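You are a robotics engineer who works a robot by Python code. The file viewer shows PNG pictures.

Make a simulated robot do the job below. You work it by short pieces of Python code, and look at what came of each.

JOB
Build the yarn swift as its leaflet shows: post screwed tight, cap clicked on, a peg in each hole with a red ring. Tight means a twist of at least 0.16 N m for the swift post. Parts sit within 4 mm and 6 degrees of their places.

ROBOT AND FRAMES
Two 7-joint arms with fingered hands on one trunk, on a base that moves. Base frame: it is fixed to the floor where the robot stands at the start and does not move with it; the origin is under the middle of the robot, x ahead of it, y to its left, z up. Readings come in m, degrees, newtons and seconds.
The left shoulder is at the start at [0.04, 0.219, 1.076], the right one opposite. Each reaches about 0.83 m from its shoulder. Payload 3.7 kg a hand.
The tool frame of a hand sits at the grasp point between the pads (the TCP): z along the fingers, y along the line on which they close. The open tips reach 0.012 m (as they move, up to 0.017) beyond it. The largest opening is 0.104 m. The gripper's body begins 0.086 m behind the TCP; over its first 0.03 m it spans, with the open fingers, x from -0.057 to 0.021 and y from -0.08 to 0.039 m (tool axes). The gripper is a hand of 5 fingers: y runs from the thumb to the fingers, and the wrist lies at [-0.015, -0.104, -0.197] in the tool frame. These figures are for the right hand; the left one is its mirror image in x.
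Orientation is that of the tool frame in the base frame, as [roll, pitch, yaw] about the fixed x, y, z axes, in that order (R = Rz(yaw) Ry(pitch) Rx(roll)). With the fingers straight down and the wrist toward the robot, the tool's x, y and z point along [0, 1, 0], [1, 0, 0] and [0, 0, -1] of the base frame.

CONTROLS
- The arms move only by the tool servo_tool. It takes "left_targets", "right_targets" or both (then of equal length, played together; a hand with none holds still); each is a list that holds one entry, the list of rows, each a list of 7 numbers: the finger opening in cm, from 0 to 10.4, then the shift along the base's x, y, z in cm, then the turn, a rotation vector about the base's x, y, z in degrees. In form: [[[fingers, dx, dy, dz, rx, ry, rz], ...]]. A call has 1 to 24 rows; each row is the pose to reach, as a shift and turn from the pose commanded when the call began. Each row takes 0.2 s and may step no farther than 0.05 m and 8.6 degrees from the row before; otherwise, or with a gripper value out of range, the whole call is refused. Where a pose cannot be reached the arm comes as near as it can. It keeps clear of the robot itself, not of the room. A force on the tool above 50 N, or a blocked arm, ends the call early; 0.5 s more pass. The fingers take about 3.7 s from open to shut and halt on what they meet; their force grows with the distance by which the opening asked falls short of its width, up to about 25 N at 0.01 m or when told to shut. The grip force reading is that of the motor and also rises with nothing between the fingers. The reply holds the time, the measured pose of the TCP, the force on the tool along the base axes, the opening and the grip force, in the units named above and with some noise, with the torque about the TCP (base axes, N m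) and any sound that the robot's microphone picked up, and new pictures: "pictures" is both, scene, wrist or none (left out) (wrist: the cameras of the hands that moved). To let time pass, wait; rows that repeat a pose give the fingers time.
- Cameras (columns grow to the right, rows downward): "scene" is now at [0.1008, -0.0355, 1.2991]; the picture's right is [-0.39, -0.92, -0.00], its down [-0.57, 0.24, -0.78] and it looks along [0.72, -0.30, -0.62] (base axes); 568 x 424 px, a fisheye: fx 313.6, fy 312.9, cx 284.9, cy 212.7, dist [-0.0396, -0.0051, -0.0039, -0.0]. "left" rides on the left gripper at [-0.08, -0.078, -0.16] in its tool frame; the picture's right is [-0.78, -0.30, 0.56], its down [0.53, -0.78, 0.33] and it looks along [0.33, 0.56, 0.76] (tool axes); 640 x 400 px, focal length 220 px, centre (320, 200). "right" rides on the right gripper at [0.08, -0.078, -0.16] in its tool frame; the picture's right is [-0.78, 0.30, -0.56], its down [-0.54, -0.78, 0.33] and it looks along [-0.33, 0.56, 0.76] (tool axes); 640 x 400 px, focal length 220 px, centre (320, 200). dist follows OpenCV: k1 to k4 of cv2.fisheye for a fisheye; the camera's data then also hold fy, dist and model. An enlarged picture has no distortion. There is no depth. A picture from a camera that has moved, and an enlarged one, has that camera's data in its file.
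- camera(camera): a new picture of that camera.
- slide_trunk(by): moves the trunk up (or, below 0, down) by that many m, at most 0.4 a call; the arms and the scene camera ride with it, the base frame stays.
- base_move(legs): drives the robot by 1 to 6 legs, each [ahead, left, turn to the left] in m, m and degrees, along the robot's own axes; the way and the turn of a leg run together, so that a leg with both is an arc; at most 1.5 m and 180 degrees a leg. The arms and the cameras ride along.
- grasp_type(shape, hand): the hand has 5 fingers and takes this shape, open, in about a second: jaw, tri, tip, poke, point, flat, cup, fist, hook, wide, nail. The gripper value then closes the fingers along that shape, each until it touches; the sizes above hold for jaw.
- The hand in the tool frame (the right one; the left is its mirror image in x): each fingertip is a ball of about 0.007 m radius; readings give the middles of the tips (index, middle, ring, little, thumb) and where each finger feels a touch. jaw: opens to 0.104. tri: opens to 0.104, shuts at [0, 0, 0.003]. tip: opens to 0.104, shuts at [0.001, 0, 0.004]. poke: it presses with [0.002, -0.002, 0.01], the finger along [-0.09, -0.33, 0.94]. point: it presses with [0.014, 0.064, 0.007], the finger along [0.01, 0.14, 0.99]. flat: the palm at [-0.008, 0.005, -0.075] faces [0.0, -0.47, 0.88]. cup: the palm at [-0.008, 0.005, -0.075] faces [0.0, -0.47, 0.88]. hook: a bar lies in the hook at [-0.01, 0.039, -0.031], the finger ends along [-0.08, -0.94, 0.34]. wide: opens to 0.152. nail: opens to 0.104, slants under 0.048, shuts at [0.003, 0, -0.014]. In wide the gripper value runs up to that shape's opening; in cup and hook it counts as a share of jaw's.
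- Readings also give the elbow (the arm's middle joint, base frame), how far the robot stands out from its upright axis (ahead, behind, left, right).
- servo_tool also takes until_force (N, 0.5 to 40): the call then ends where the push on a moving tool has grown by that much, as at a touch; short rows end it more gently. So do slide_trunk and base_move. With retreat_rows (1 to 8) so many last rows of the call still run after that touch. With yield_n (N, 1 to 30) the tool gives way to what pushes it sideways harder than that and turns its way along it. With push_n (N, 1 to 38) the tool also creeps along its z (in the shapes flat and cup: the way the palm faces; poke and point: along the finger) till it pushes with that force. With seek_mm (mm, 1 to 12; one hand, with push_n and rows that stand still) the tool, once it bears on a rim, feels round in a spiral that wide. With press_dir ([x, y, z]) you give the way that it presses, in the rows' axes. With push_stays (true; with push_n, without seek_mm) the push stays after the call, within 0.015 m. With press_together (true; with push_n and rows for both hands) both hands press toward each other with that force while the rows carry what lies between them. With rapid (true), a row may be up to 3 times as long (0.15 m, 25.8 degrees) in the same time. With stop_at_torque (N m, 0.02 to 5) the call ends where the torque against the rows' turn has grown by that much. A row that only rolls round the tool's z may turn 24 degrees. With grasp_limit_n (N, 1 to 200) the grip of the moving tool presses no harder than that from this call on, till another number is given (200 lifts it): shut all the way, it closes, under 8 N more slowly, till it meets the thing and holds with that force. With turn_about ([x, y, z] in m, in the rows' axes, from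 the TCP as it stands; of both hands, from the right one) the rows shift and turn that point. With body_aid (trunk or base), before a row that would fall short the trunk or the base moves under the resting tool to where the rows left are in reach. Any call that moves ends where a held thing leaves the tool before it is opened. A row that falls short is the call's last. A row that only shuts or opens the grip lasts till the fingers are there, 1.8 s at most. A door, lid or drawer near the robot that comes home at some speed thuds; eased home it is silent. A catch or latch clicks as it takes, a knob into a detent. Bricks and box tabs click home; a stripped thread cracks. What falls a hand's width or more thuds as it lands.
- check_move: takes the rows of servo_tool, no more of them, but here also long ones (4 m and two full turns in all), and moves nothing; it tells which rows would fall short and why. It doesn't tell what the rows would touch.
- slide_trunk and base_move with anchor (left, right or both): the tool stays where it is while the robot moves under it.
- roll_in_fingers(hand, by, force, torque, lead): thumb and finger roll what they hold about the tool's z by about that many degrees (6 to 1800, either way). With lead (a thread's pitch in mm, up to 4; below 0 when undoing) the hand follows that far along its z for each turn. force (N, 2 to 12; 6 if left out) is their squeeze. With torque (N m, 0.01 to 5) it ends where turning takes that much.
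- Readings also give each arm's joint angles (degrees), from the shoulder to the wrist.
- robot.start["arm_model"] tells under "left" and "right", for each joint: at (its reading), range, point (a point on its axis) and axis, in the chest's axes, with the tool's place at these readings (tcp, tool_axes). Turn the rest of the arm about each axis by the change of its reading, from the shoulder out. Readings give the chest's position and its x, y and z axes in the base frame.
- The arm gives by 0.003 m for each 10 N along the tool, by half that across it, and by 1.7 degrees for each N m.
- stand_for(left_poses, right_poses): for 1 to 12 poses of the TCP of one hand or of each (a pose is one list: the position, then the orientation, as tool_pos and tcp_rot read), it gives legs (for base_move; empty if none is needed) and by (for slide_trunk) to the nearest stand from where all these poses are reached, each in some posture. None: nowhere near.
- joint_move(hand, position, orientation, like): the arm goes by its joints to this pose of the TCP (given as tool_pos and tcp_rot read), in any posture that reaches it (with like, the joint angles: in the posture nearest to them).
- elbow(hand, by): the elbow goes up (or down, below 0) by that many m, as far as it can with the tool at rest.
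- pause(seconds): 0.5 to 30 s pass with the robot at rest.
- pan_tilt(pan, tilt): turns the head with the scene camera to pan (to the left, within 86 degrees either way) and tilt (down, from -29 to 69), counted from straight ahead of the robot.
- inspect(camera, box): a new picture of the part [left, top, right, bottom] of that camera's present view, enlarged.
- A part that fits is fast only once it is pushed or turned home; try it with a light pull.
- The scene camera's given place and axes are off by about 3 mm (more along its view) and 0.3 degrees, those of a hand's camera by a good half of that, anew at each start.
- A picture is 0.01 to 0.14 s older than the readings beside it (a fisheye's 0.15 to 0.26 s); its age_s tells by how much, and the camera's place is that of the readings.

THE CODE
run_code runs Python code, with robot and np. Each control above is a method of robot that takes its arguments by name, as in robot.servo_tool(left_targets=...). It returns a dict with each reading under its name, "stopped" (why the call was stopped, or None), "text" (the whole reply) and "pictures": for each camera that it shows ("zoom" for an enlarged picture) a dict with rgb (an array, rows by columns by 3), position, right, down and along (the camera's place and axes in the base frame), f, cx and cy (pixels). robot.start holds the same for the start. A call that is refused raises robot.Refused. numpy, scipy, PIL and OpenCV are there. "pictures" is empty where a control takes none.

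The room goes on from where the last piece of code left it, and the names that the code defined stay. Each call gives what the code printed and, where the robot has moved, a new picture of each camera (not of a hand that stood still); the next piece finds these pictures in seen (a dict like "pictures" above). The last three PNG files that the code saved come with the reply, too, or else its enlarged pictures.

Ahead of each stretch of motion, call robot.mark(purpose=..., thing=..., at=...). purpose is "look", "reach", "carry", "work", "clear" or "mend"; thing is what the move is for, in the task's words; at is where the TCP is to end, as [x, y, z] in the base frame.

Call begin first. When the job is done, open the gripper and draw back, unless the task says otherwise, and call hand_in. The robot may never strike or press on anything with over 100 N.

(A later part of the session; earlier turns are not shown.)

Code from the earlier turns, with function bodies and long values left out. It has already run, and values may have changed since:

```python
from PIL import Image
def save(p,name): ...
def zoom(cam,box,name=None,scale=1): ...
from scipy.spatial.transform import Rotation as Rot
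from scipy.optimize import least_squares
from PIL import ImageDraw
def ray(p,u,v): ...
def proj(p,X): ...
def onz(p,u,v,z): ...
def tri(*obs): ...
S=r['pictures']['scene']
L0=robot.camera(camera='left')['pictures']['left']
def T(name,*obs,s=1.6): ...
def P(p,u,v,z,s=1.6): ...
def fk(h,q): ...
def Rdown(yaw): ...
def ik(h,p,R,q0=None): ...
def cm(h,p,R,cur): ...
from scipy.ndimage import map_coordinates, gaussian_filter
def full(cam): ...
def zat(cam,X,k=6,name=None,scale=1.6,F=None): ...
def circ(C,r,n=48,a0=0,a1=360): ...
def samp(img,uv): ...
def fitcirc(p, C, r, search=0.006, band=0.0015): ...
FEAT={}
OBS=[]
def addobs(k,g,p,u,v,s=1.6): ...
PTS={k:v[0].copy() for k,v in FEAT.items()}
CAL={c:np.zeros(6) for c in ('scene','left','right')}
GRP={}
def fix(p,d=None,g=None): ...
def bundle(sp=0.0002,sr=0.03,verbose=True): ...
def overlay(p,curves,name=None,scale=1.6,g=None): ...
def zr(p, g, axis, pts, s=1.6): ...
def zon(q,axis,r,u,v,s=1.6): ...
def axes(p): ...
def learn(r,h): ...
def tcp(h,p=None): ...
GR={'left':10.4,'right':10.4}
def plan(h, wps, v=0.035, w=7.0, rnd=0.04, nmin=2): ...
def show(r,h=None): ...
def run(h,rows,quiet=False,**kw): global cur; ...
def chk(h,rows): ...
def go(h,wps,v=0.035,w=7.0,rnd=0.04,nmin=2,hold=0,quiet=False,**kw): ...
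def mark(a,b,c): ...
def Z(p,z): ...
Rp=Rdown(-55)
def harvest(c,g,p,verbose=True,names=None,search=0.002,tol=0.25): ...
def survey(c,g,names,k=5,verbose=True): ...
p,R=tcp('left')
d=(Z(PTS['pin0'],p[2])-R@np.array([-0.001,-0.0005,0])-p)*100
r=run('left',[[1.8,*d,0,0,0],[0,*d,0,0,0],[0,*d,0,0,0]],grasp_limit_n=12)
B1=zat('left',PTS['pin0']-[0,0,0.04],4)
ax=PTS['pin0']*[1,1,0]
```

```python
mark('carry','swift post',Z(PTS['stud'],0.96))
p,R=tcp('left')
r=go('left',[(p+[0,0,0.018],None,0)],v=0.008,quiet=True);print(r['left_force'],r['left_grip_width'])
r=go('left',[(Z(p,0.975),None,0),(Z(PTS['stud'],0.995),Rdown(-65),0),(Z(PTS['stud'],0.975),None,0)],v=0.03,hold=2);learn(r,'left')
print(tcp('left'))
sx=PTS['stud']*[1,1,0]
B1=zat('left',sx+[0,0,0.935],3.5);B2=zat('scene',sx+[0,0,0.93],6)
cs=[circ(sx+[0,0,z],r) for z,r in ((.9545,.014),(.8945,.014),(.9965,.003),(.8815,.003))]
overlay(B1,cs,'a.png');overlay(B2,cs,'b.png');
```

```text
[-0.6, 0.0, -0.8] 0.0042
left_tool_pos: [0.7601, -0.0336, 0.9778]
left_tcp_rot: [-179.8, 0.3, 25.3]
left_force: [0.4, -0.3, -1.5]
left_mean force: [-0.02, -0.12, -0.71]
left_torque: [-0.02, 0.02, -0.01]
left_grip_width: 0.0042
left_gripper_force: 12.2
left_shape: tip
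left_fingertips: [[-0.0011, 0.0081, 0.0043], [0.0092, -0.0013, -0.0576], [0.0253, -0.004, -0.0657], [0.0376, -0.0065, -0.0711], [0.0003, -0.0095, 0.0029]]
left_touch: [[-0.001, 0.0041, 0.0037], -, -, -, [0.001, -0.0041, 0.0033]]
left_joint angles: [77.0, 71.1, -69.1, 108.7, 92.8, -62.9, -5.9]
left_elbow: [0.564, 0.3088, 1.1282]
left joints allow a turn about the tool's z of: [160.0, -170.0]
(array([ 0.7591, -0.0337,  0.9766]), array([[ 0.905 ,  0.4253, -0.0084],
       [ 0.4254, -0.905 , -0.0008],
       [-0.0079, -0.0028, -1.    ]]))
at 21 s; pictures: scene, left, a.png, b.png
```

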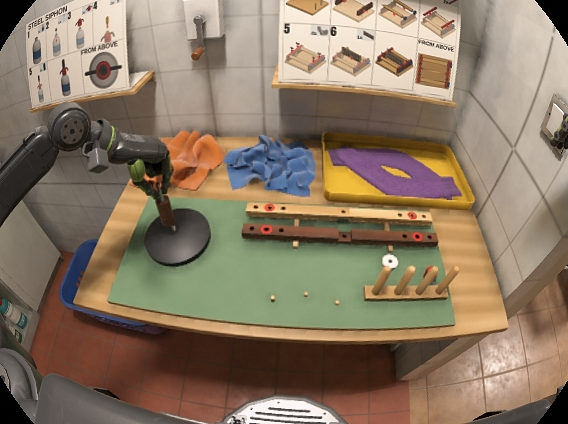

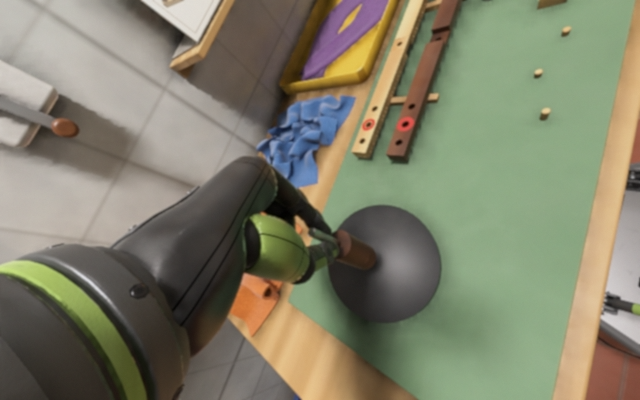

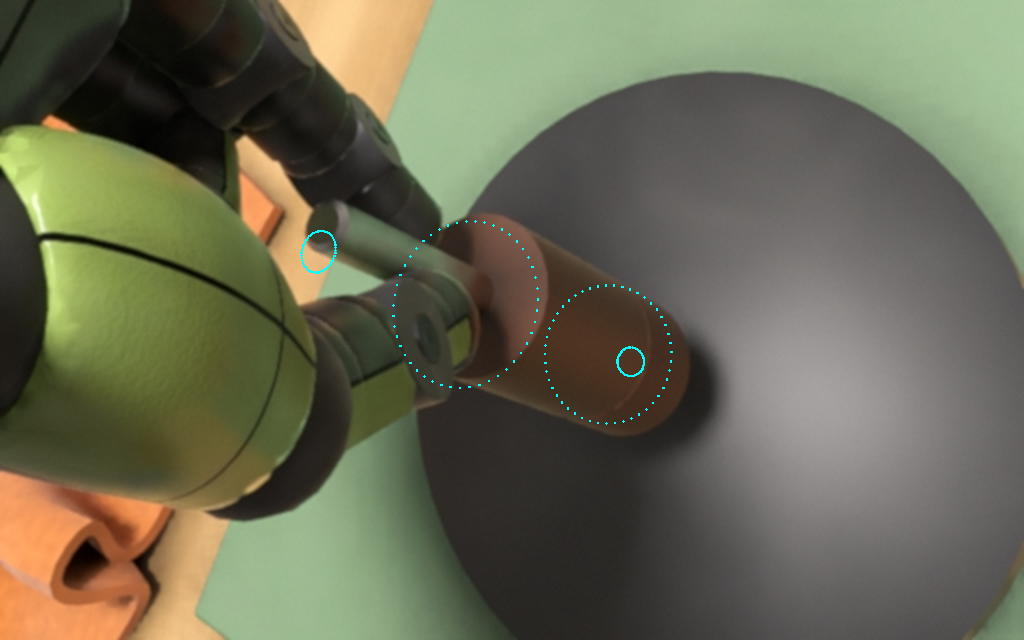

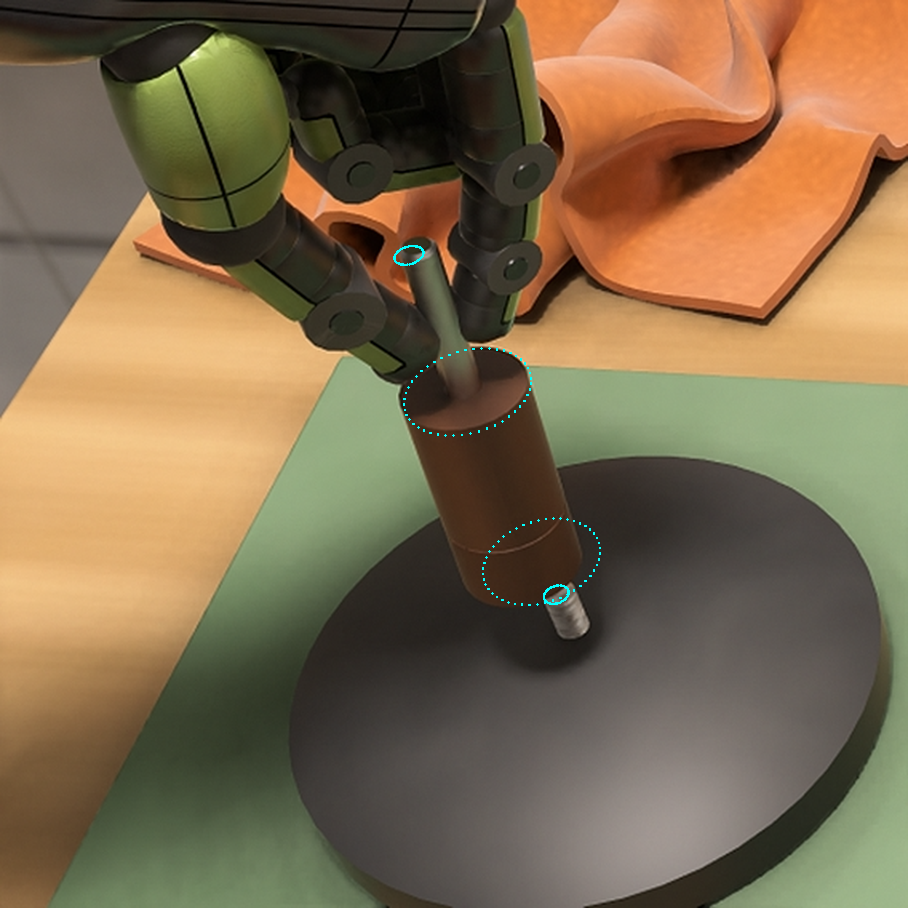

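```python
survey('left','L3',['nub1','nub2','d0','d-130','d-160','d-190','l-130','l-190','l0'])
survey('scene','S3',['nub1','nub2','d0','d-130','d-190','l-130','l-190','l0','d190','wash','peg2','peg4'],verbose=False)
bundle(verbose=False);print(PTS['stud'],{k:(v[:3]*1000).round(2).tolist()+np.degrees(v[3:]).round(2).tolist() for k,v in GRP.items()})
def frame(x):
    return Rot.from_rotvec([x[3],x[4],0]).as_matrix()
def model_pts(q,x,parts):
    # parts: ('c',h,r,a0,a1) arc, angles from the direction toward the camera; ('s',h0,h1,r,sides) silhouette
    R=frame(x);o=np.array(x[:3]);c=R.T@(q['position']-o);az=np.arctan2(c[1],c[0]);D=np.hypot(c[0],c[1]);X=[];N=[]
    for t in parts:
        if t[0]=='c':
            for a in az+np.radians(np.linspace(t[3],t[4],max(6,int(abs(t[4]-t[3])/9)))):
                n=np.array([np.cos(a),np.sin(a),0]);X.append(n*t[2]+[0,0,t[1]]);N.append([-n[1],n[0],0])
        else:
            for sg in t[4]:
                a=az+sg*np.arccos(t[3]/D);n=np.array([np.cos(a),np.sin(a),0])
                for h in np.linspace(t[1],t[2],12): X.append(n*t[3]+[0,0,h]);N.append([0,0,1])
    X=np.array(X)@R.T+o;Tn=np.array(N)@R.T;uv=proj(q,X);t=proj(q,X+Tn*1e-4)-uv;t/=np.linalg.norm(t,axis=1,keepdims=True)
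    return uv,np.c_[-t[:,1],t[:,0]],q['f']/((X-q['position'])@q['along'])/1000
def fitrev(views,x0,bands=(1.5,0.8,0.5),prior=None,names=('a.png','b.png','c.png')):
    x=np.array(x0,float);Q=[(fix(p,g=g),gaussian_filter(np.sqrt(p['rgb'].astype(float)),(0.8,0.8,0)),parts) for p,g,parts in views]
    for b in bands:
        E=[]
        for q,img,parts in Q:
            uv,n,k=model_pts(q,x,parts);e=[];wt=[]
            for a,m,kk in zip(uv,n,k):
                s=np.linspace(-b,b,41)*kk;gr=np.linalg.norm(np.gradient(samp(img,a+np.outer(s,m)),s,axis=0),axis=1);j=gr.argmax();w=np.maximum(gr-0.7*gr[j],0)*(abs(s-s[j])<3)
                e.append(a+m*(w@s)/(w.sum()+1e-12));wt.append(min(1,gr[j]/0.3)*(0<j<40))
            E.append((np.array(e),np.array(wt)))
        def f(x):
            o=[]
            for (q,img,parts),(e,wt) in zip(Q,E):
                uv,n,k=model_pts(q,x,parts);o.append(((uv-e)*n).sum(1)/k*wt)
            if prior is not None: o.append((x-np.array(x0))/np.array(prior)*0.1)
            return np.concatenate(o)
        so=least_squares(f,x,loss='soft_l1',f_scale=0.1,x_scale=[1e-3]*3+[0.02]*2);x=so.x
    print('fit',x[:3],'tilt',np.degrees(x[3:]).round(2),'med',np.median(abs(so.fun)).round(3),'rms',np.sqrt((so.fun**2).mean()).round(3))
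    for (q,img,parts),nm in zip(Q,names):
        im=Image.fromarray(q['rgb']).resize((int(q['rgb'].shape[1]*1.6),int(q['rgb'].shape[0]*1.6)),Image.LANCZOS);d=ImageDraw.Draw(im)
        for u,v in (model_pts(q,x,parts)[0]+.5)*1.6-.5: d.ellipse([u-1,v-1,u+1,v+1],fill=(0,255,255))
        im.save(nm)
    return x
q1,q2=fix(B1,g='L3'),fix(B2,g='S3')
top=T('top',(q1,323,222),(q2,416,247));mid=T('mid',(q1,476,297),(q2,464,389));bot=T('bot',(q1,626,365),(q2,523,562))
a=(top-bot)/np.linalg.norm(top-bot);print(a,np.linalg.norm(top-bot))
PL=[('c',0,.014,-80,80),('s',0.003,0.055,.014,(1,-1)),('c',.06,.014,-20,110),('s',.09,.1,.004,(-1,))]
PS=[('c',0,.014,-80,-10),('s',0.003,0.055,.014,(1,-1)),('c',.06,.014,-100,130),('s',.085,.099,.004,(1,-1))]
x=fitrev([(B1,'L3',PL),(B2,'S3',PS)],[*(mid-0.06*a),-a[1],a[0]])
```

```text
L3 nub1 [-1.  -1.9] 3.59 0.09 106 True
L3 nub2 [-1.2 -2.3] 3.6 0.11 84 True
L3 d0 [-1.4 -2.9] 3.82 0.56 43 False
L3 d-130 [-0.9 -2.1] 5.17 0.05 138 True
L3 d-160 [-1.  -2.2] 11.54 0.06 90 True
L3 d-190 [-0.9 -2.1] 5.16 0.17 146 True
L3 l-130 [-0.9 -2.1] 5.16 0.04 218 True
L3 l-190 [-0.9 -2.1] 5.17 0.03 241 True
L3 l0 [-0.9 -2.2] 4.43 0.07 191 True
scene [-2.9047 -0.0429  1.0634] [ 0.0541  0.1934 -0.1645] sd [0.5  0.77 0.87]
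left [ 0.1289 -0.0421  0.9373] [-0.1682  0.0315 -0.0992] sd [0.6  0.47 0.85]
right [0.5175 0.9592 1.0038] [ 0.      0.0445 -0.1123] sd [0.63 0.55 0.86]
[ 0.7583 -0.0349  0.8822] {'L0': [0.43, 0.13, 0.22, -0.03, 0.05, 0.01], 'L1': [-0.27, -0.05, -0.06, -0.01, -0.12, -0.04], 'R0': [0.1, -0.3, -0.17, 0.0, 0.03, 0.0], 'R1': [-0.09, 0.34, 0.18, -0.0, -0.03, -0.01], 'S0': [-0.11, -0.31, -0.04, 0.11, -0.04, -0.04], 'S1': [0.09, 0.08, -0.04, -0.01, 0.07, 0.07], 'L2': [0.03, -0.46, -0.15, 0.08, 0.05, 0.01], 'L3': [-0.12, 0.3, 0.02, -0.02, -0.02, 0.01], 'S3': [-0.01, 0.19, 0.08, -0.06, -0.01, -0.02]}
top [ 0.7569 -0.0367  0.9988] [0.3469 0.3469]
mid [ 0.7561 -0.0339  0.9562] [0.1331 0.1331]
bot [ 0.7536 -0.0306  0.8989] [0.4837 0.4837]
[ 0.0335 -0.0612  0.9976] 0.10011179160069497
fit [ 0.7547 -0.0305  0.8972] tilt [3.54 1.32] med 0.089 rms 0.129
at 21 s; pictures: a.png, b.png
```

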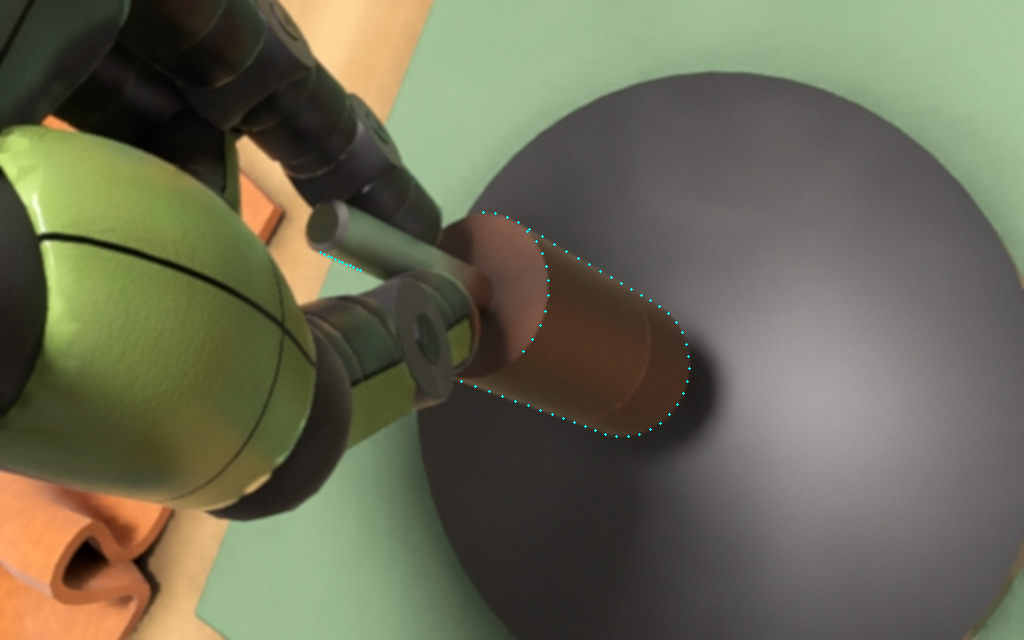

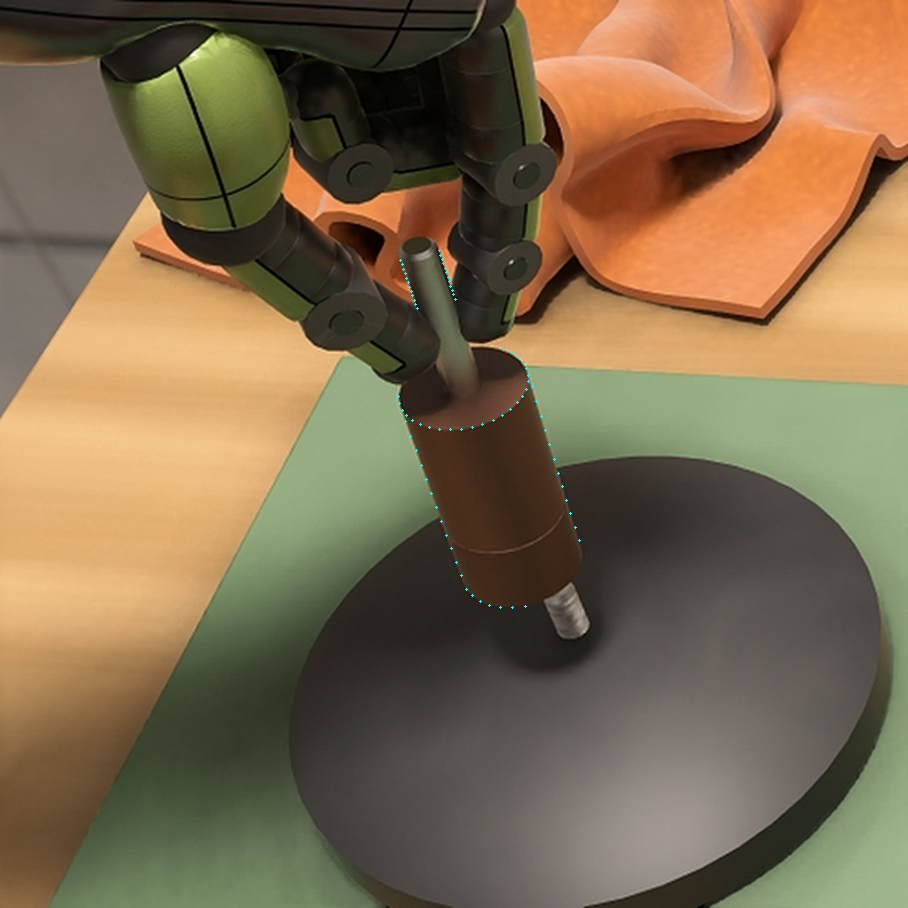

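```python
bundle(sp=0.0006,sr=0.1,verbose=False);print(PTS['stud'])
NV=[10]
def loc(c,names=None,verbose=False):
    NV[0]+=1;g=c[0].upper()+str(NV[0]);n0=len(OBS);F=full(c);H,W=F['rgb'].shape[:2]
    for n in (names or STATIC):
        X=PTS[n];u,v=proj(F,X)
        if (X-F['position'])@F['along']>0.03 and 8<u<W-8 and 8<v<H-8: harvest(c,g,zat(c,X,5,F=F),verbose,[n],search=0.0035)
    O=OBS[n0:];gp=np.array([0.0006]*3+[np.radians(0.1)]*3)
    if not O: print(g,'no features');GRP[g]=np.zeros(6);return g
    def f(x):
        o=[]
        for k,_,_,p,uv in O:
            a,d=ray(fix(p,CAL[c]+x*gp),*uv);o.append(np.cross(PTS[k]-a,d)*1000/0.12)
        return np.r_[np.concatenate(o),x]
    s=least_squares(f,np.zeros(6),loss='soft_l1',f_scale=2);GRP[g]=s.x*gp
    print(g,len(O),'feat',s.x.round(1),'res',(np.linalg.norm(s.fun[:-6].reshape(-1,3),axis=1)*0.12).round(2))
    return g
STATIC=['nub1','nub2','d0','d-130','d-190','l-130','l-190','l0','d190','wash','peg2','peg4']
x=fitrev([(B1,'L3',PL),(B2,'S3',PS)],x,names=())
Bb=zat('left',PTS['stud'],2.8);Bs=zat('scene',PTS['stud']-[0,0,0.02],6)
xb=fitrev([(Bb,'L3',[('c',0,.0747,-130,150)]),(Bs,'S3',[('c',0,.0747,-150,150)])],[*Z(PTS['stud'],0.8497),0,0],prior=[1,1,1,1e-4,1e-4],names=())
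print('stud by scene',P(fix(B2,g='S3'),574,628,0.8657))
def align(h,x,target,level=True,**kw):
    # bring the held part's frame x (origin, tilt) to target, upright
    p,R=tcp(h);dR=frame(x).T if level else np.eye(3)
    return (np.array(target)+dR@(p-x[:3]),dR@R,None)
print(align('left',x,PTS['stud']+[0,0,0.004]))
```

```text
scene [-2.822  -0.5593  0.9329] [ 0.0449  0.1958 -0.1646] sd [0.82 0.9  1.15]
left [-0.0345 -0.0681  0.8161] [-0.1234  0.029  -0.1128] sd [0.74 0.68 1.05]
right [0.7119 0.6051 0.8137] [-0.0078  0.0345 -0.0933] sd [0.81 0.76 1.09]
[ 0.7582 -0.0351  0.8826]
fit [ 0.7548 -0.0306  0.8973] tilt [3.53 1.38] med 0.088 rms 0.127
fit [ 0.7586 -0.035   0.8501] tilt [0. 0.] med 0.054 rms 0.094
stud by scene [ 0.7594 -0.0347  0.8657]
(array([ 0.7606, -0.0333,  0.9661]), array([[ 0.9052,  0.4246,  0.0156],
       [ 0.4247, -0.9032, -0.0624],
       [-0.0124,  0.0631, -0.9979]]), None)
at 21 s; pictures: 245_zoom.png, 247_zoom.png
```

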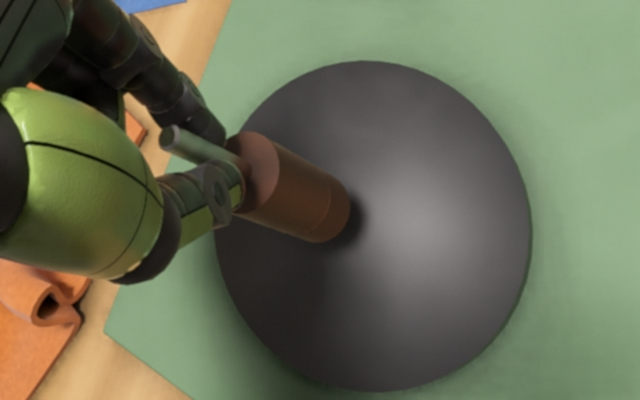

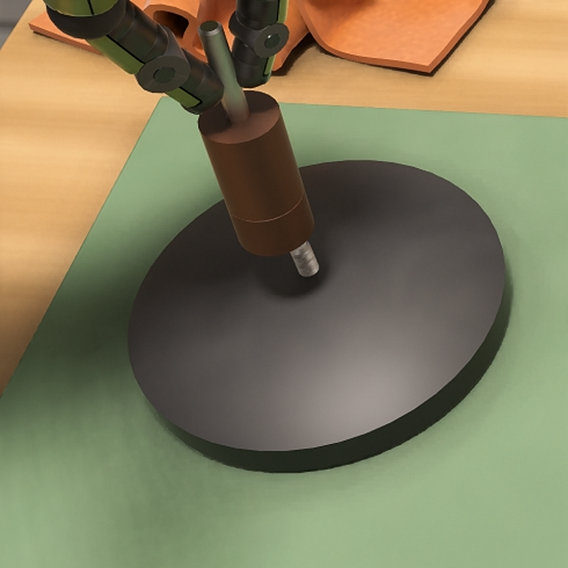

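```python
STUD=np.array([0.7586,-0.035,0.8824])
r=go('left',[align('left',x,STUD+[0,0,0.003])],v=0.006,w=2,hold=3);learn(r,'left')
def measure_post(x0):
    gl=loc('left');gs=loc('scene')
    B1=zat('left',np.array(x0[:3])+[0,0,0.04],3.5);B2=zat('scene',np.array(x0[:3])+[0,0,0.04],6)
    Bb=zat('left',STUD,2.6);Bs=zat('scene',STUD-[0,0,0.02],6)
    xb=fitrev([(Bb,gl,[('c',0,.0747,-120,130)]),(Bs,gs,[('c',0,.0747,-150,150)])],[*Z(STUD,0.85),0,0],prior=[1,1,1,1e-4,1e-4],names=())
    x=fitrev([(B1,gl,PL),(B2,gs,PS)],x0,bands=(2.5,1.5,0.8,0.5))
    print('off mm',(x[:3]-xb[:3])*1000);return x,xb
x,xb=measure_post([*(STUD+[0,0,0.003]),0,0]);print(tcp('left'))
```

```text
left_tool_pos: [0.763, -0.0327, 0.9651]
left_tcp_rot: [176.5, 0.5, 24.9]
left_force: [0.2, 0.3, -0.7]
left_mean force: [0.0, -0.01, -0.55]
left_torque: [-0.01, -0.01, 0.05]
left_grip_width: 0.0042
left_gripper_force: 12.1
left_shape: tip
left_fingertips: [[-0.0011, 0.0081, 0.0043], [0.0092, -0.0013, -0.0576], [0.0253, -0.004, -0.0657], [0.0376, -0.0065, -0.0711], [0.0003, -0.0095, 0.0029]]
left_touch: [[-0.0012, 0.0032, 0.0035], -, -, -, [0.0002, -0.0038, 0.003]]
left_joint angles: [73.7, 73.3, -69.2, 109.3, 93.5, -56.3, -8.7]
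left_elbow: [0.5566, 0.3154, 1.1241]
left joints allow a turn about the tool's z of: [170.0, -170.0]
L11 7 feat [ 0.  -1.2  0.4  0.6  0.5 -0.2] res [0.1  0.04 0.01 0.04 0.03 0.02 0.05]
S12 12 feat [-0.2  0.4  0.4 -0.7 -0.  -0.4] res [0.05 0.05 0.08 0.08 0.07 0.12 0.04 0.09 0.05 0.03 0.08 0.08]
fit [ 0.7585 -0.0349  0.8501] tilt [ 0. -0.] med 0.029 rms 0.072
fit [ 0.7603 -0.0361  0.8855] tilt [ 0.22 -0.13] med 0.079 rms 0.12
off mm [ 1.7695 -1.121  35.4154]
(array([ 0.7626, -0.033 ,  0.9651]), array([[ 0.9066,  0.4215,  0.0201],
       [ 0.4219, -0.9046, -0.06  ],
       [-0.0071,  0.0628, -0.998 ]]))
at 23 s; pictures: scene, left, a.png, b.png
```

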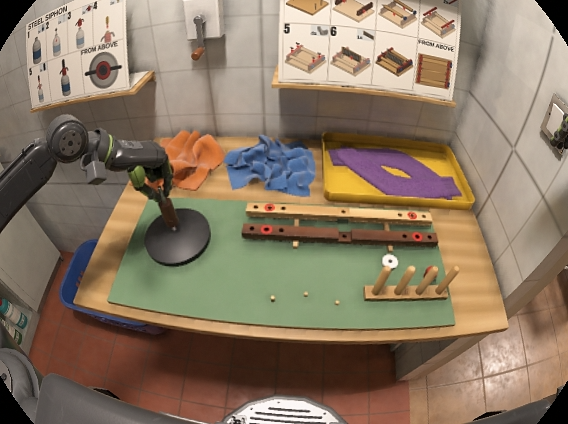

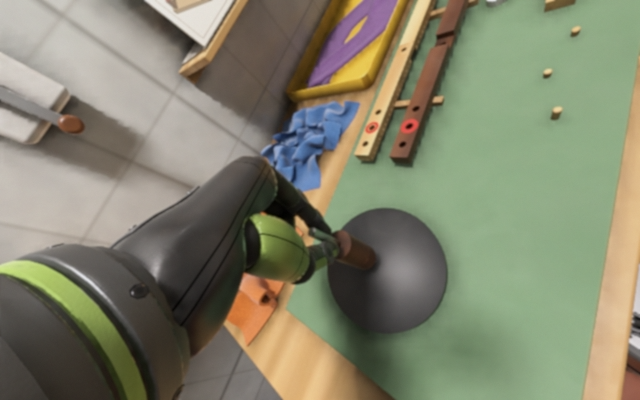

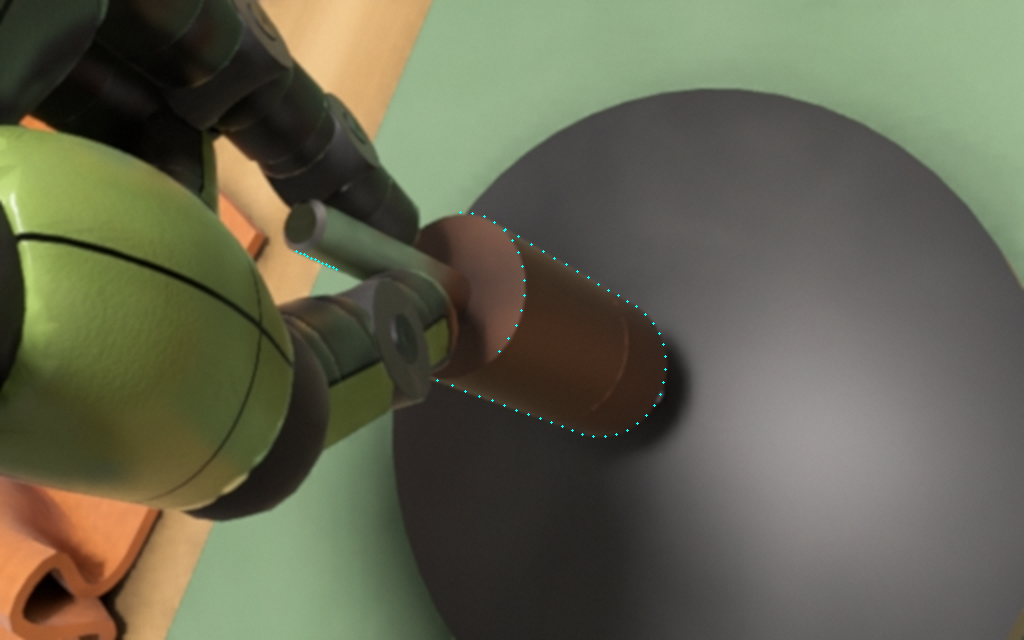

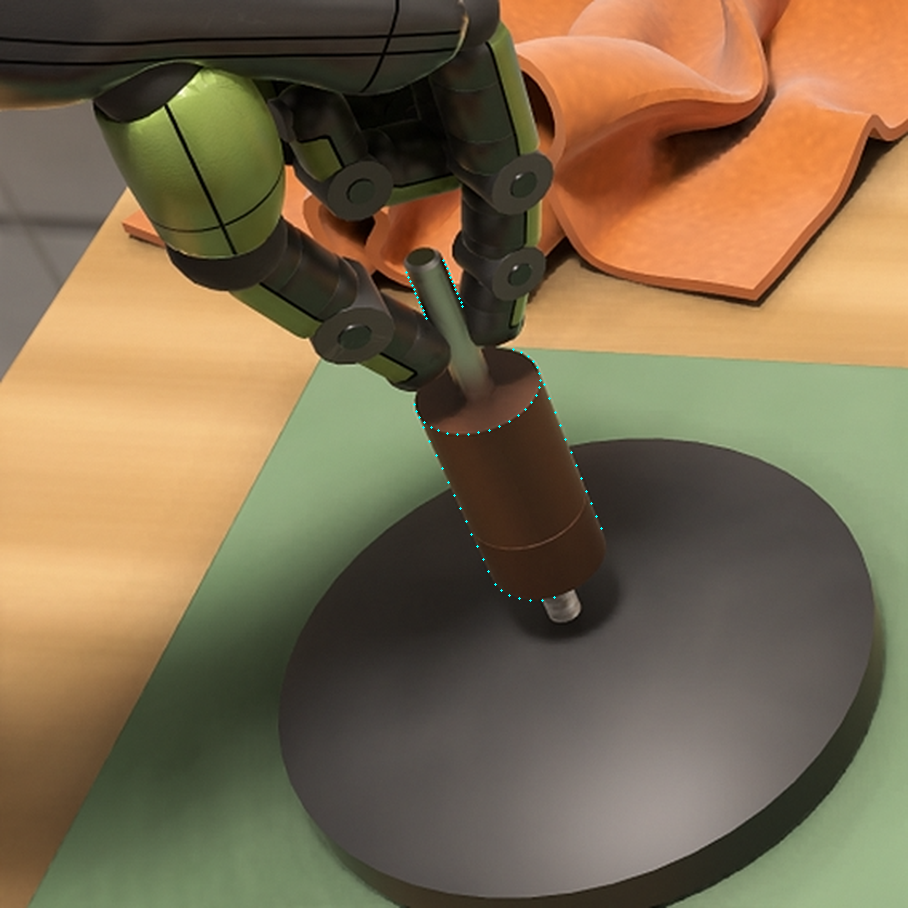

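```python
def nudge(h,d,n=2,hold=2,rot=(0,0,0),**kw):
    d=np.array(d,float)*100;rows=[[GR[h],*map(float,d*(i+1)/n),*map(float,np.array(rot)*(i+1)/n)] for i in range(n)];rows+=[rows[-1]]*hold
    p0=tcp(h)[0];r=run(h,rows,quiet=True,**kw);learn(r,h)
    print('moved mm',((tcp(h)[0]-p0)*1000).round(1),'tcp',tcp(h)[0],'F',r.get(h+'_mean force',r[h+'_force']),'T',r[h+'_torque'],'w',r[h+'_grip_width'],[l for l in r['text'].split('\n') if 'sound' in l or 'hear' in l]);return r
r=nudge('left',[-0.0017,0.0011,-0.002])
x,xb=measure_post([*(STUD+[0,0,0.001]),0,0])
```

```text
moved mm [-1.2  1.  -1.7] tcp [ 0.7614 -0.032   0.9634] F [-0.12, -0.29, -0.27] T [0.0, -0.02, 0.0] w 0.0042 []
L13 7 feat [ 1.1 -1.7 -0.4  1.5  0.7  0.2] res [0.08 0.09 0.06 0.01 0.02 0.02 0.01]
S14 12 feat [-0.2  0.4  0.3 -0.7 -0.  -0.4] res [0.06 0.04 0.08 0.08 0.08 0.12 0.05 0.09 0.05 0.03 0.07 0.08]
fit [ 0.7586 -0.0349  0.8501] tilt [ 0. -0.] med 0.042 rms 0.095
fit [ 0.7577 -0.0355  0.8845] tilt [ 0.07 -0.13] med 0.087 rms 0.126
off mm [-0.8835 -0.5776 34.3776]
at 24 s; pictures: scene, a.png, b.png
```

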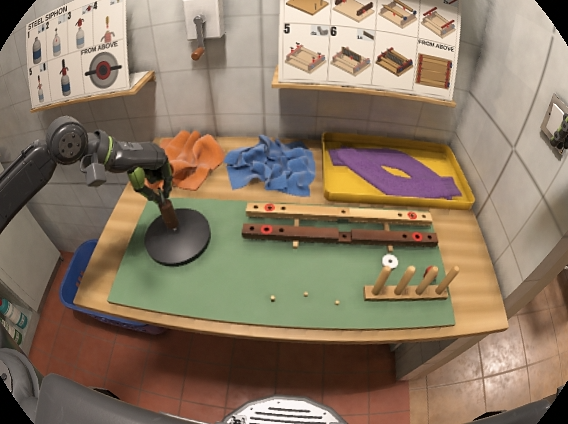

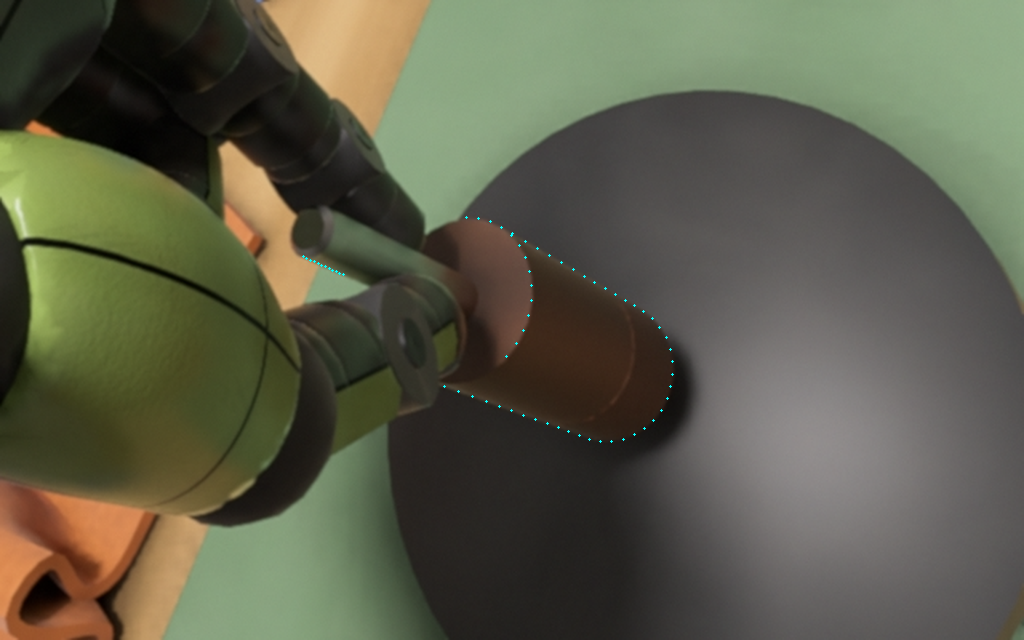

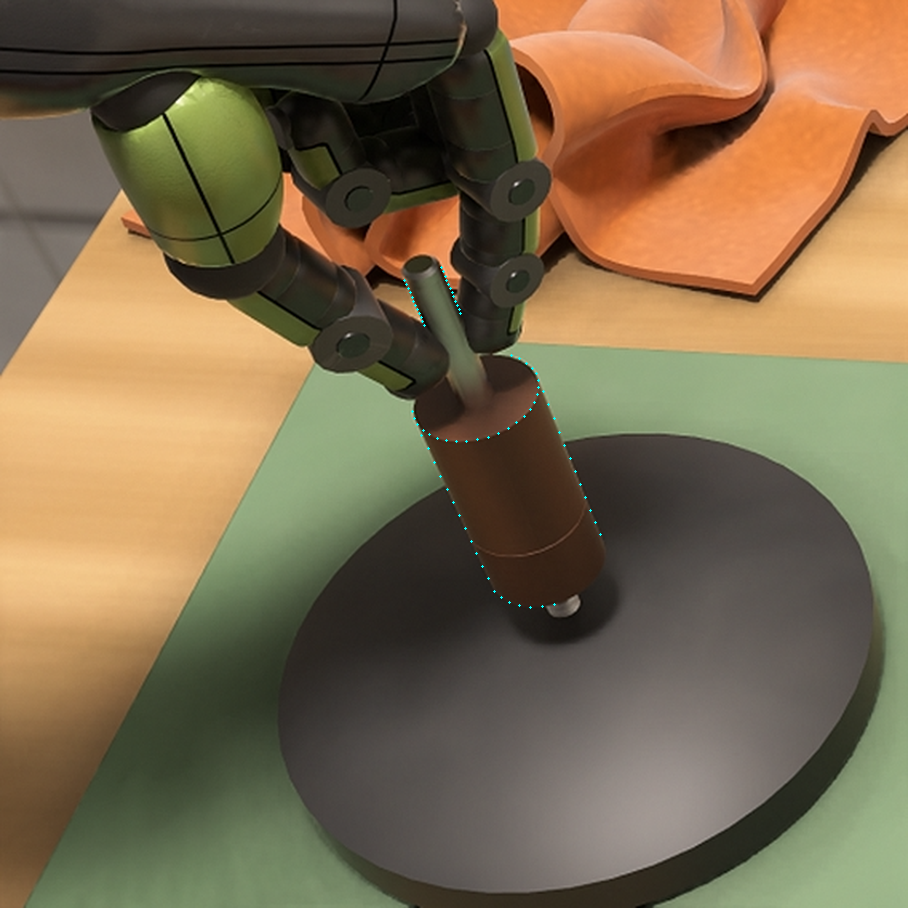

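```python
rows=[[0,0.04,0.05,-0.15*(i+1),0,0,0] for i in range(13)]
r=run('left',rows,until_force=3);learn(r,'left');p,R=tcp('left');print(p)
x,xb=measure_post([*Z(STUD,p[2]-0.079),0,0])
```

```text
left_tool_pos: [0.7598, -0.0316, 0.9502]
left_tcp_rot: [176.5, 0.5, 24.9]
left_force: [0.0, 1.7, 0.3]
left_torque: [0.03, 0.0, -0.02]
left_grip_width: 0.0045
left_gripper_force: 12.0
left_shape: tip
left_fingertips: [[-0.0011, 0.0081, 0.0043], [0.0092, -0.0013, -0.0576], [0.0253, -0.004, -0.0657], [0.0376, -0.0065, -0.0711], [-0.0005, -0.0089, 0.0028]]
left_touch: [[-0.0012, 0.0032, 0.0043], -, -, -, [-0.0009, -0.0031, 0.0041]]
left_joint angles: [71.8, 73.5, -69.7, 109.6, 92.6, -54.2, -9.1]
left_elbow: [0.5535, 0.3173, 1.1218]
left joints allow a turn about the tool's z of: [170.0, -160.0]
stopped in row 11 (left hand): the force on the tool changed by as much as was asked; the commanded pose now lies on the row's line, as far along as the tool got
[ 0.7621 -0.0316  0.9499]
L15 7 feat [ 0.7 -2.2 -0.6  1.6  0.1 -0.4] res [0.07 0.09 0.06 0.03 0.01 0.02 0.04]
S16 12 feat [ 0.3  0.3  0.2 -0.7 -0.2 -0.4] res [0.05 0.19 0.08 0.11 0.07 0.11 0.1  0.1  0.04 0.03 0.08 0.08]
fit [ 0.7586 -0.0349  0.8501] tilt [-0.  0.] med 0.058 rms 0.11
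fit [ 0.7587 -0.0348  0.8718] tilt [ 0.17 -0.35] med 0.05 rms 0.119
off mm [ 0.0617  0.118  21.7003]
at 26 s; pictures: scene, left, a.png, b.png
```

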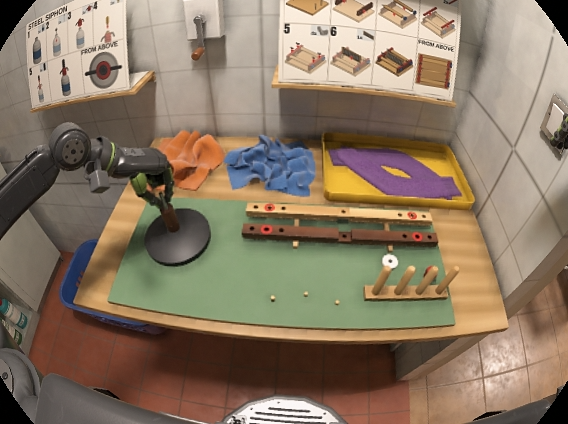

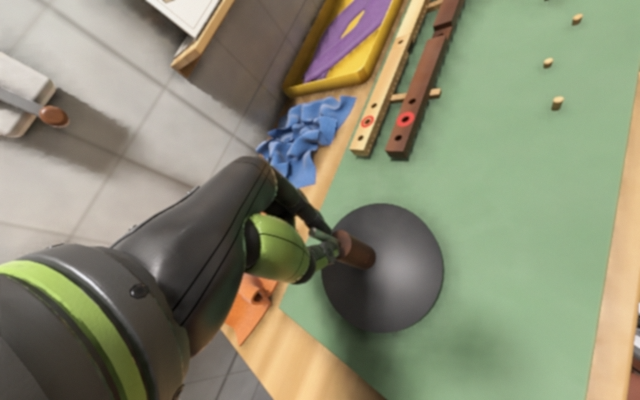

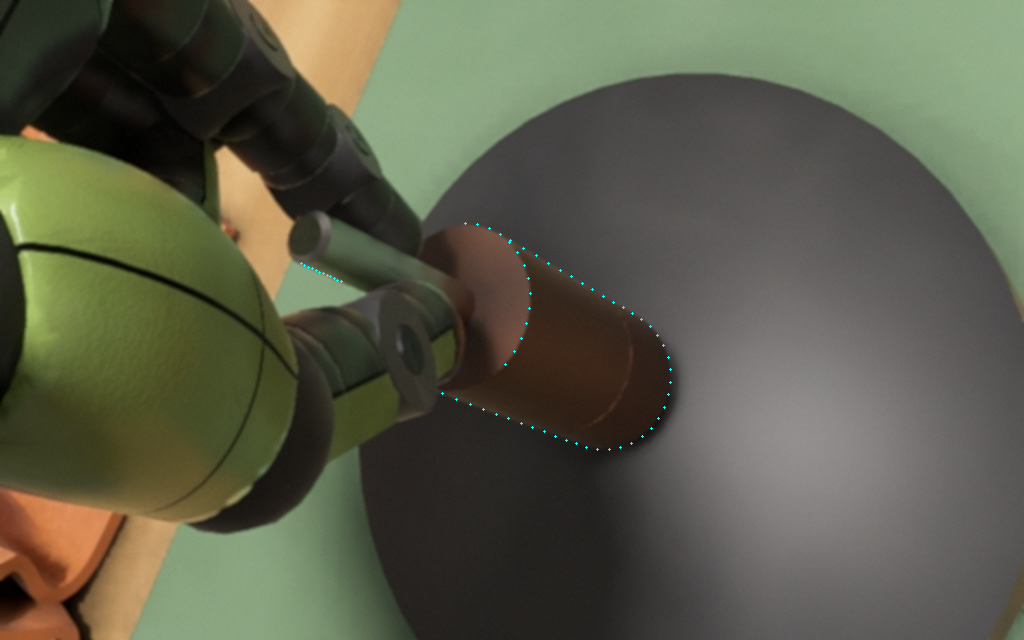

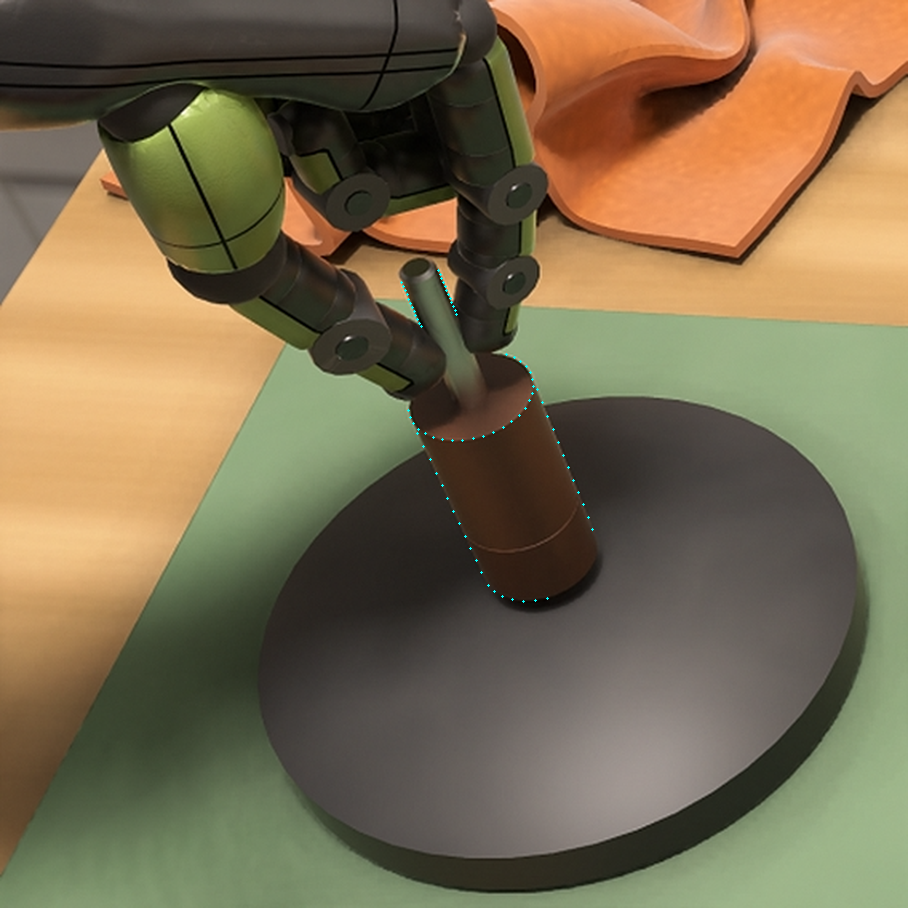

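```python
mark('work','swift post',p-[0,0,0.0055])
r=robot.roll_in_fingers(hand='left',by=900,force=8,torque=0.04,lead=1.25);show(r,'left');learn(r,'left')
p,R=tcp('left');print(p)
x,xb=measure_post([*Z(STUD,0.869),0,0])
```

```text
left_tool_pos: [0.7629, -0.0327, 0.9531]
left_tcp_rot: [175.8, 1.1, 37.3]
left_force: [-0.4, 0.6, -0.2]
left_mean force: [0.18, -0.65, -0.15]
left_torque: [-0.02, -0.01, -0.03]
left_grip_width: 0.0088
left_gripper_force: 0.1
left_shape: tip
left_fingertips: [[-0.0003, 0.0089, 0.0038], [0.0091, -0.002, -0.059], [0.0249, -0.0046, -0.0655], [0.0371, -0.0052, -0.07], [0.0006, -0.0136, 0.0024]]
left_joint angles: [65.7, 74.2, -63.0, 115.1, 79.2, -55.0, 11.2]
left_elbow: [0.5472, 0.3223, 1.114]
fingers rolled: 550.0
strokes: 14
[ 0.7622 -0.0327  0.953 ]
L17 6 feat [ 0.7 -0.8 -0.2  0.1  0.4 -0.6] res [0.04 0.05 0.02 0.   0.03 0.02]
S18 12 feat [-0.4  0.3  0.3 -0.7 -0.1 -0.5] res [0.04 0.03 0.11 0.07 0.09 0.1  0.04 0.1  0.07 0.04 0.09 0.07]
fit [ 0.7586 -0.035   0.85  ] tilt [ 0. -0.] med 0.035 rms 0.091
fit [ 0.7586 -0.0348  0.8712] tilt [ 0.15 -0.17] med 0.067 rms 0.117
off mm [ 0.003   0.133  21.1718]
at 90 s; pictures: scene, left, a.png, b.png
```

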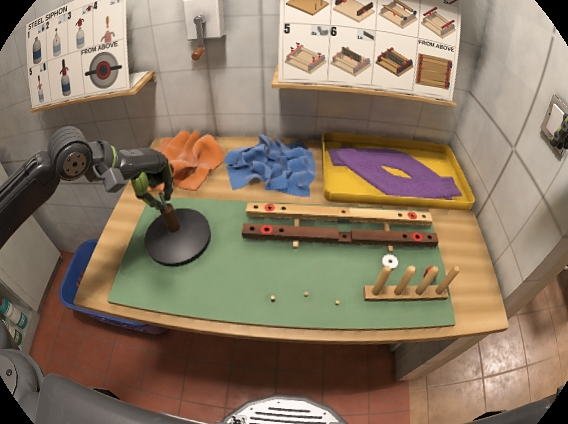

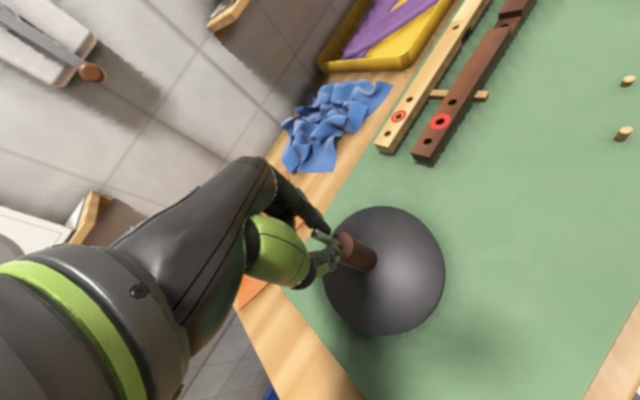

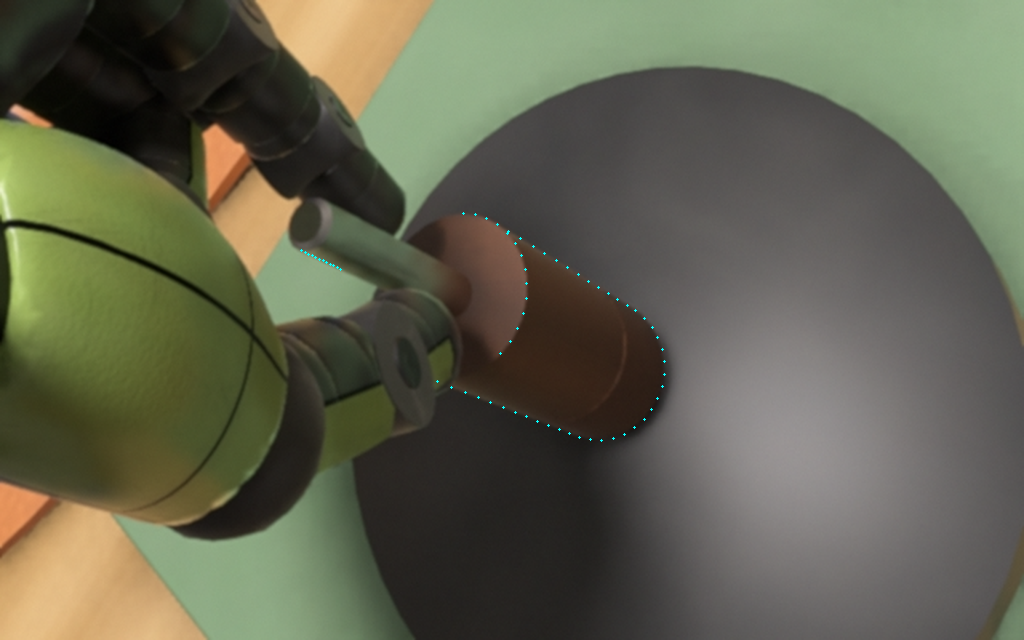

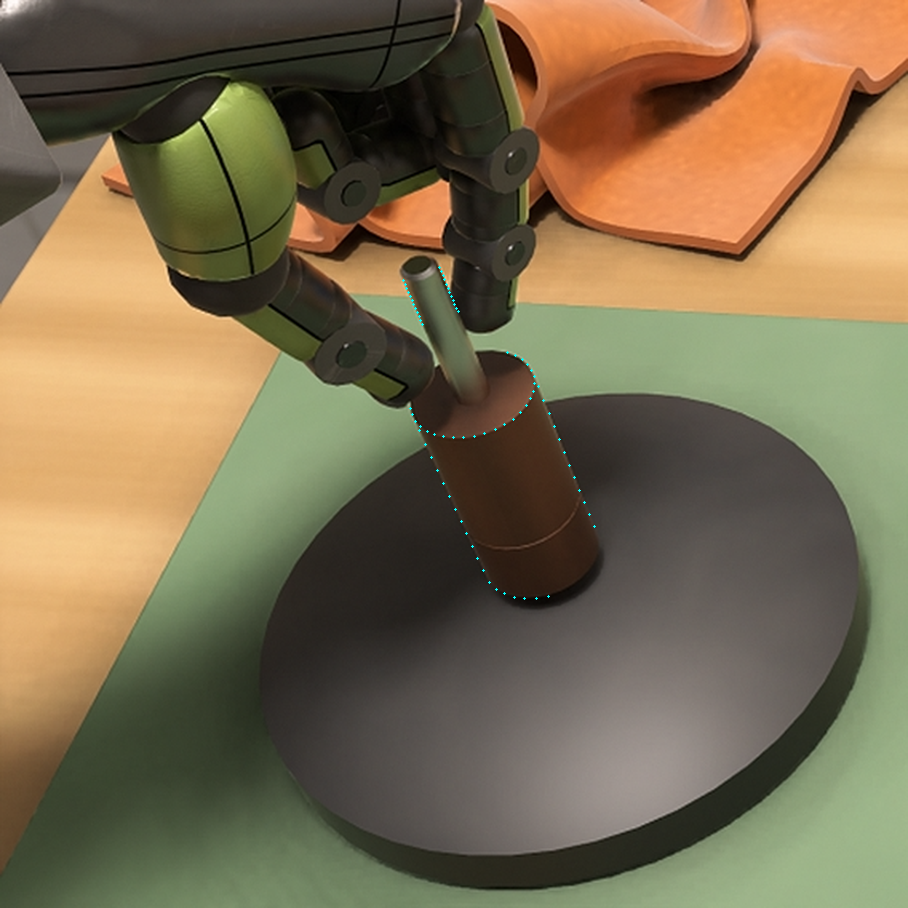

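```python
print(r['stopped'],[k for k in r if not k.startswith(('left','right'))]);print(r['text'][-500:])
GR['left']=0.9;cur=r
CH=np.array(r['chest position']);CA=np.array(r['chest axes']).T
def ikb(h,p,R,q0=None):
    q,e,mg,el=ik(h,CA.T@(np.array(p)-CH),CA.T@R,q0);return q,e,mg,CH+CA@el
q=r['left_joint angles']
for yaw in list(range(-53,110,20)):
    q,e,mg,el=ikb('left',Z(STUD,0.92),Rdown(yaw),q);print(yaw,q.round(0),round(e,1),round(mg),el.round(2))
q=r['left_joint angles']
for yaw in list(range(-73,-200,-20)):
    q,e,mg,el=ikb('left',Z(STUD,0.92),Rdown(yaw),q);print(yaw,q.round(0),round(e,1),round(mg),el.round(2))
S2=full('scene')
print('crank',tri((S2,198,54),(S,215,56)),tri((S2,198,54),(full('left'),*proj(full('left'),tri((S2,198,54),(S,215,56))[0]))))
print('ledge',tri((S2,152,73),(L0,259,14)),tri((S2,272,82),(S,276,76)))
```

```text
None ['stopped', 'text', 'time_s', 'trunk travel left (down, up)', 'robot x, y, heading', 'stands out', 'chest position', 'chest axes', 'head pan, tilt', 'fingers rolled', 'strokes', 'pictures']
0594, -0.0001], [-0.0436, 0.058, -0.0184], [0.0001, -0.0591, 0.0027]]
right_joint angles: [16.8, 112.0, 21.5, 114.8, 108.8, -81.4, 31.3]
right_elbow: [0.044, -0.5852, 1.272]
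trunk travel left (down, up): [-0.384, 0.087]
robot x, y, heading: [0.2178, -0.1055, -22.7]
stands out: [0.519, 0.354, 0.59, 0.587]
chest position: [0.2206, -0.1047, 1.1487]
chest axes: [[0.9223, -0.3865, -0.0006], [0.3865, 0.9223, 0.0002], [0.0005, -0.0004, 1.0]]
head pan, tilt: [5.1, 48.1]
fingers rolled: 550.0
strokes: 14
-53 [ 62.  70. -63. 114.  74. -58.  12.] 0.0 30 [0.56 0.31 1.1 ]
-33 [ 64.  69. -66. 120.  58. -65.  42.] 0.0 24 [0.57 0.3  1.1 ]
-13 [ 75.  66. -79. 122.  49. -77.  70.] 0.0 22 [0.58 0.29 1.11]
7 [ 91.  59. -97. 121.  50. -87.  95.] 0.0 23 [0.61 0.26 1.15]
27 [ 101.   50. -110.  117.   58.  -94.  118.] 0.0 21 [0.63 0.22 1.18]
47 [ 107.   42. -118.  110.   71.  -97.  136.] 0.0 18 [0.64 0.17 1.21]
67 [ 110.   35. -123.  101.   84.  -99.  151.] 0.0 16 [0.64 0.14 1.23]
87 [ 111.   30. -127.   91.   98. -100.  163.] 0.0 9 [0.65 0.11 1.24]
107 [ 112.   25. -134.   82.  113.  -98.  172.] 0.0 0 [0.64 0.09 1.25]
-73 [ 61.  68. -60. 105.  92. -60. -19.] 0.0 39 [0.57 0.3  1.09]
-93 [ 62.  63. -59.  96. 104. -70. -45.] 0.0 45 [0.58 0.28 1.08]
-113 [ 71.  59. -68.  86. 114. -79. -67.] 0.0 36 [0.6  0.26 1.1 ]
-133 [ 81.  53. -81.  77. 121. -88. -87.] 0.0 27 [0.62 0.23 1.12]
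-153 [  88.   47.  -94.   69.  126.  -96. -107.] 0.0 19 [0.64 0.19 1.14]
-173 [  94.   40. -104.   65.  127. -103. -125.] 0.0 12 [0.65 0.16 1.16]
-193 [  97.   35. -112.   64.  125. -107. -143.] 0.0 8 [0.66 0.13 1.18]
crank (array([ 1.0818, -0.1582,  1.1188]), array([0.0005, 0.0005])) (array([ 1.0818, -0.158 ,  1.119 ]), array([0.0002, 0.0002]))
ledge (array([ 1.1423, -0.0292,  1.0744]), array([0.0017, 0.0017])) (array([ 0.9588, -0.3134,  1.0592]), array([0.0019, 0.0019]))
at 90 s; pictures: none, as the robot has not moved
```

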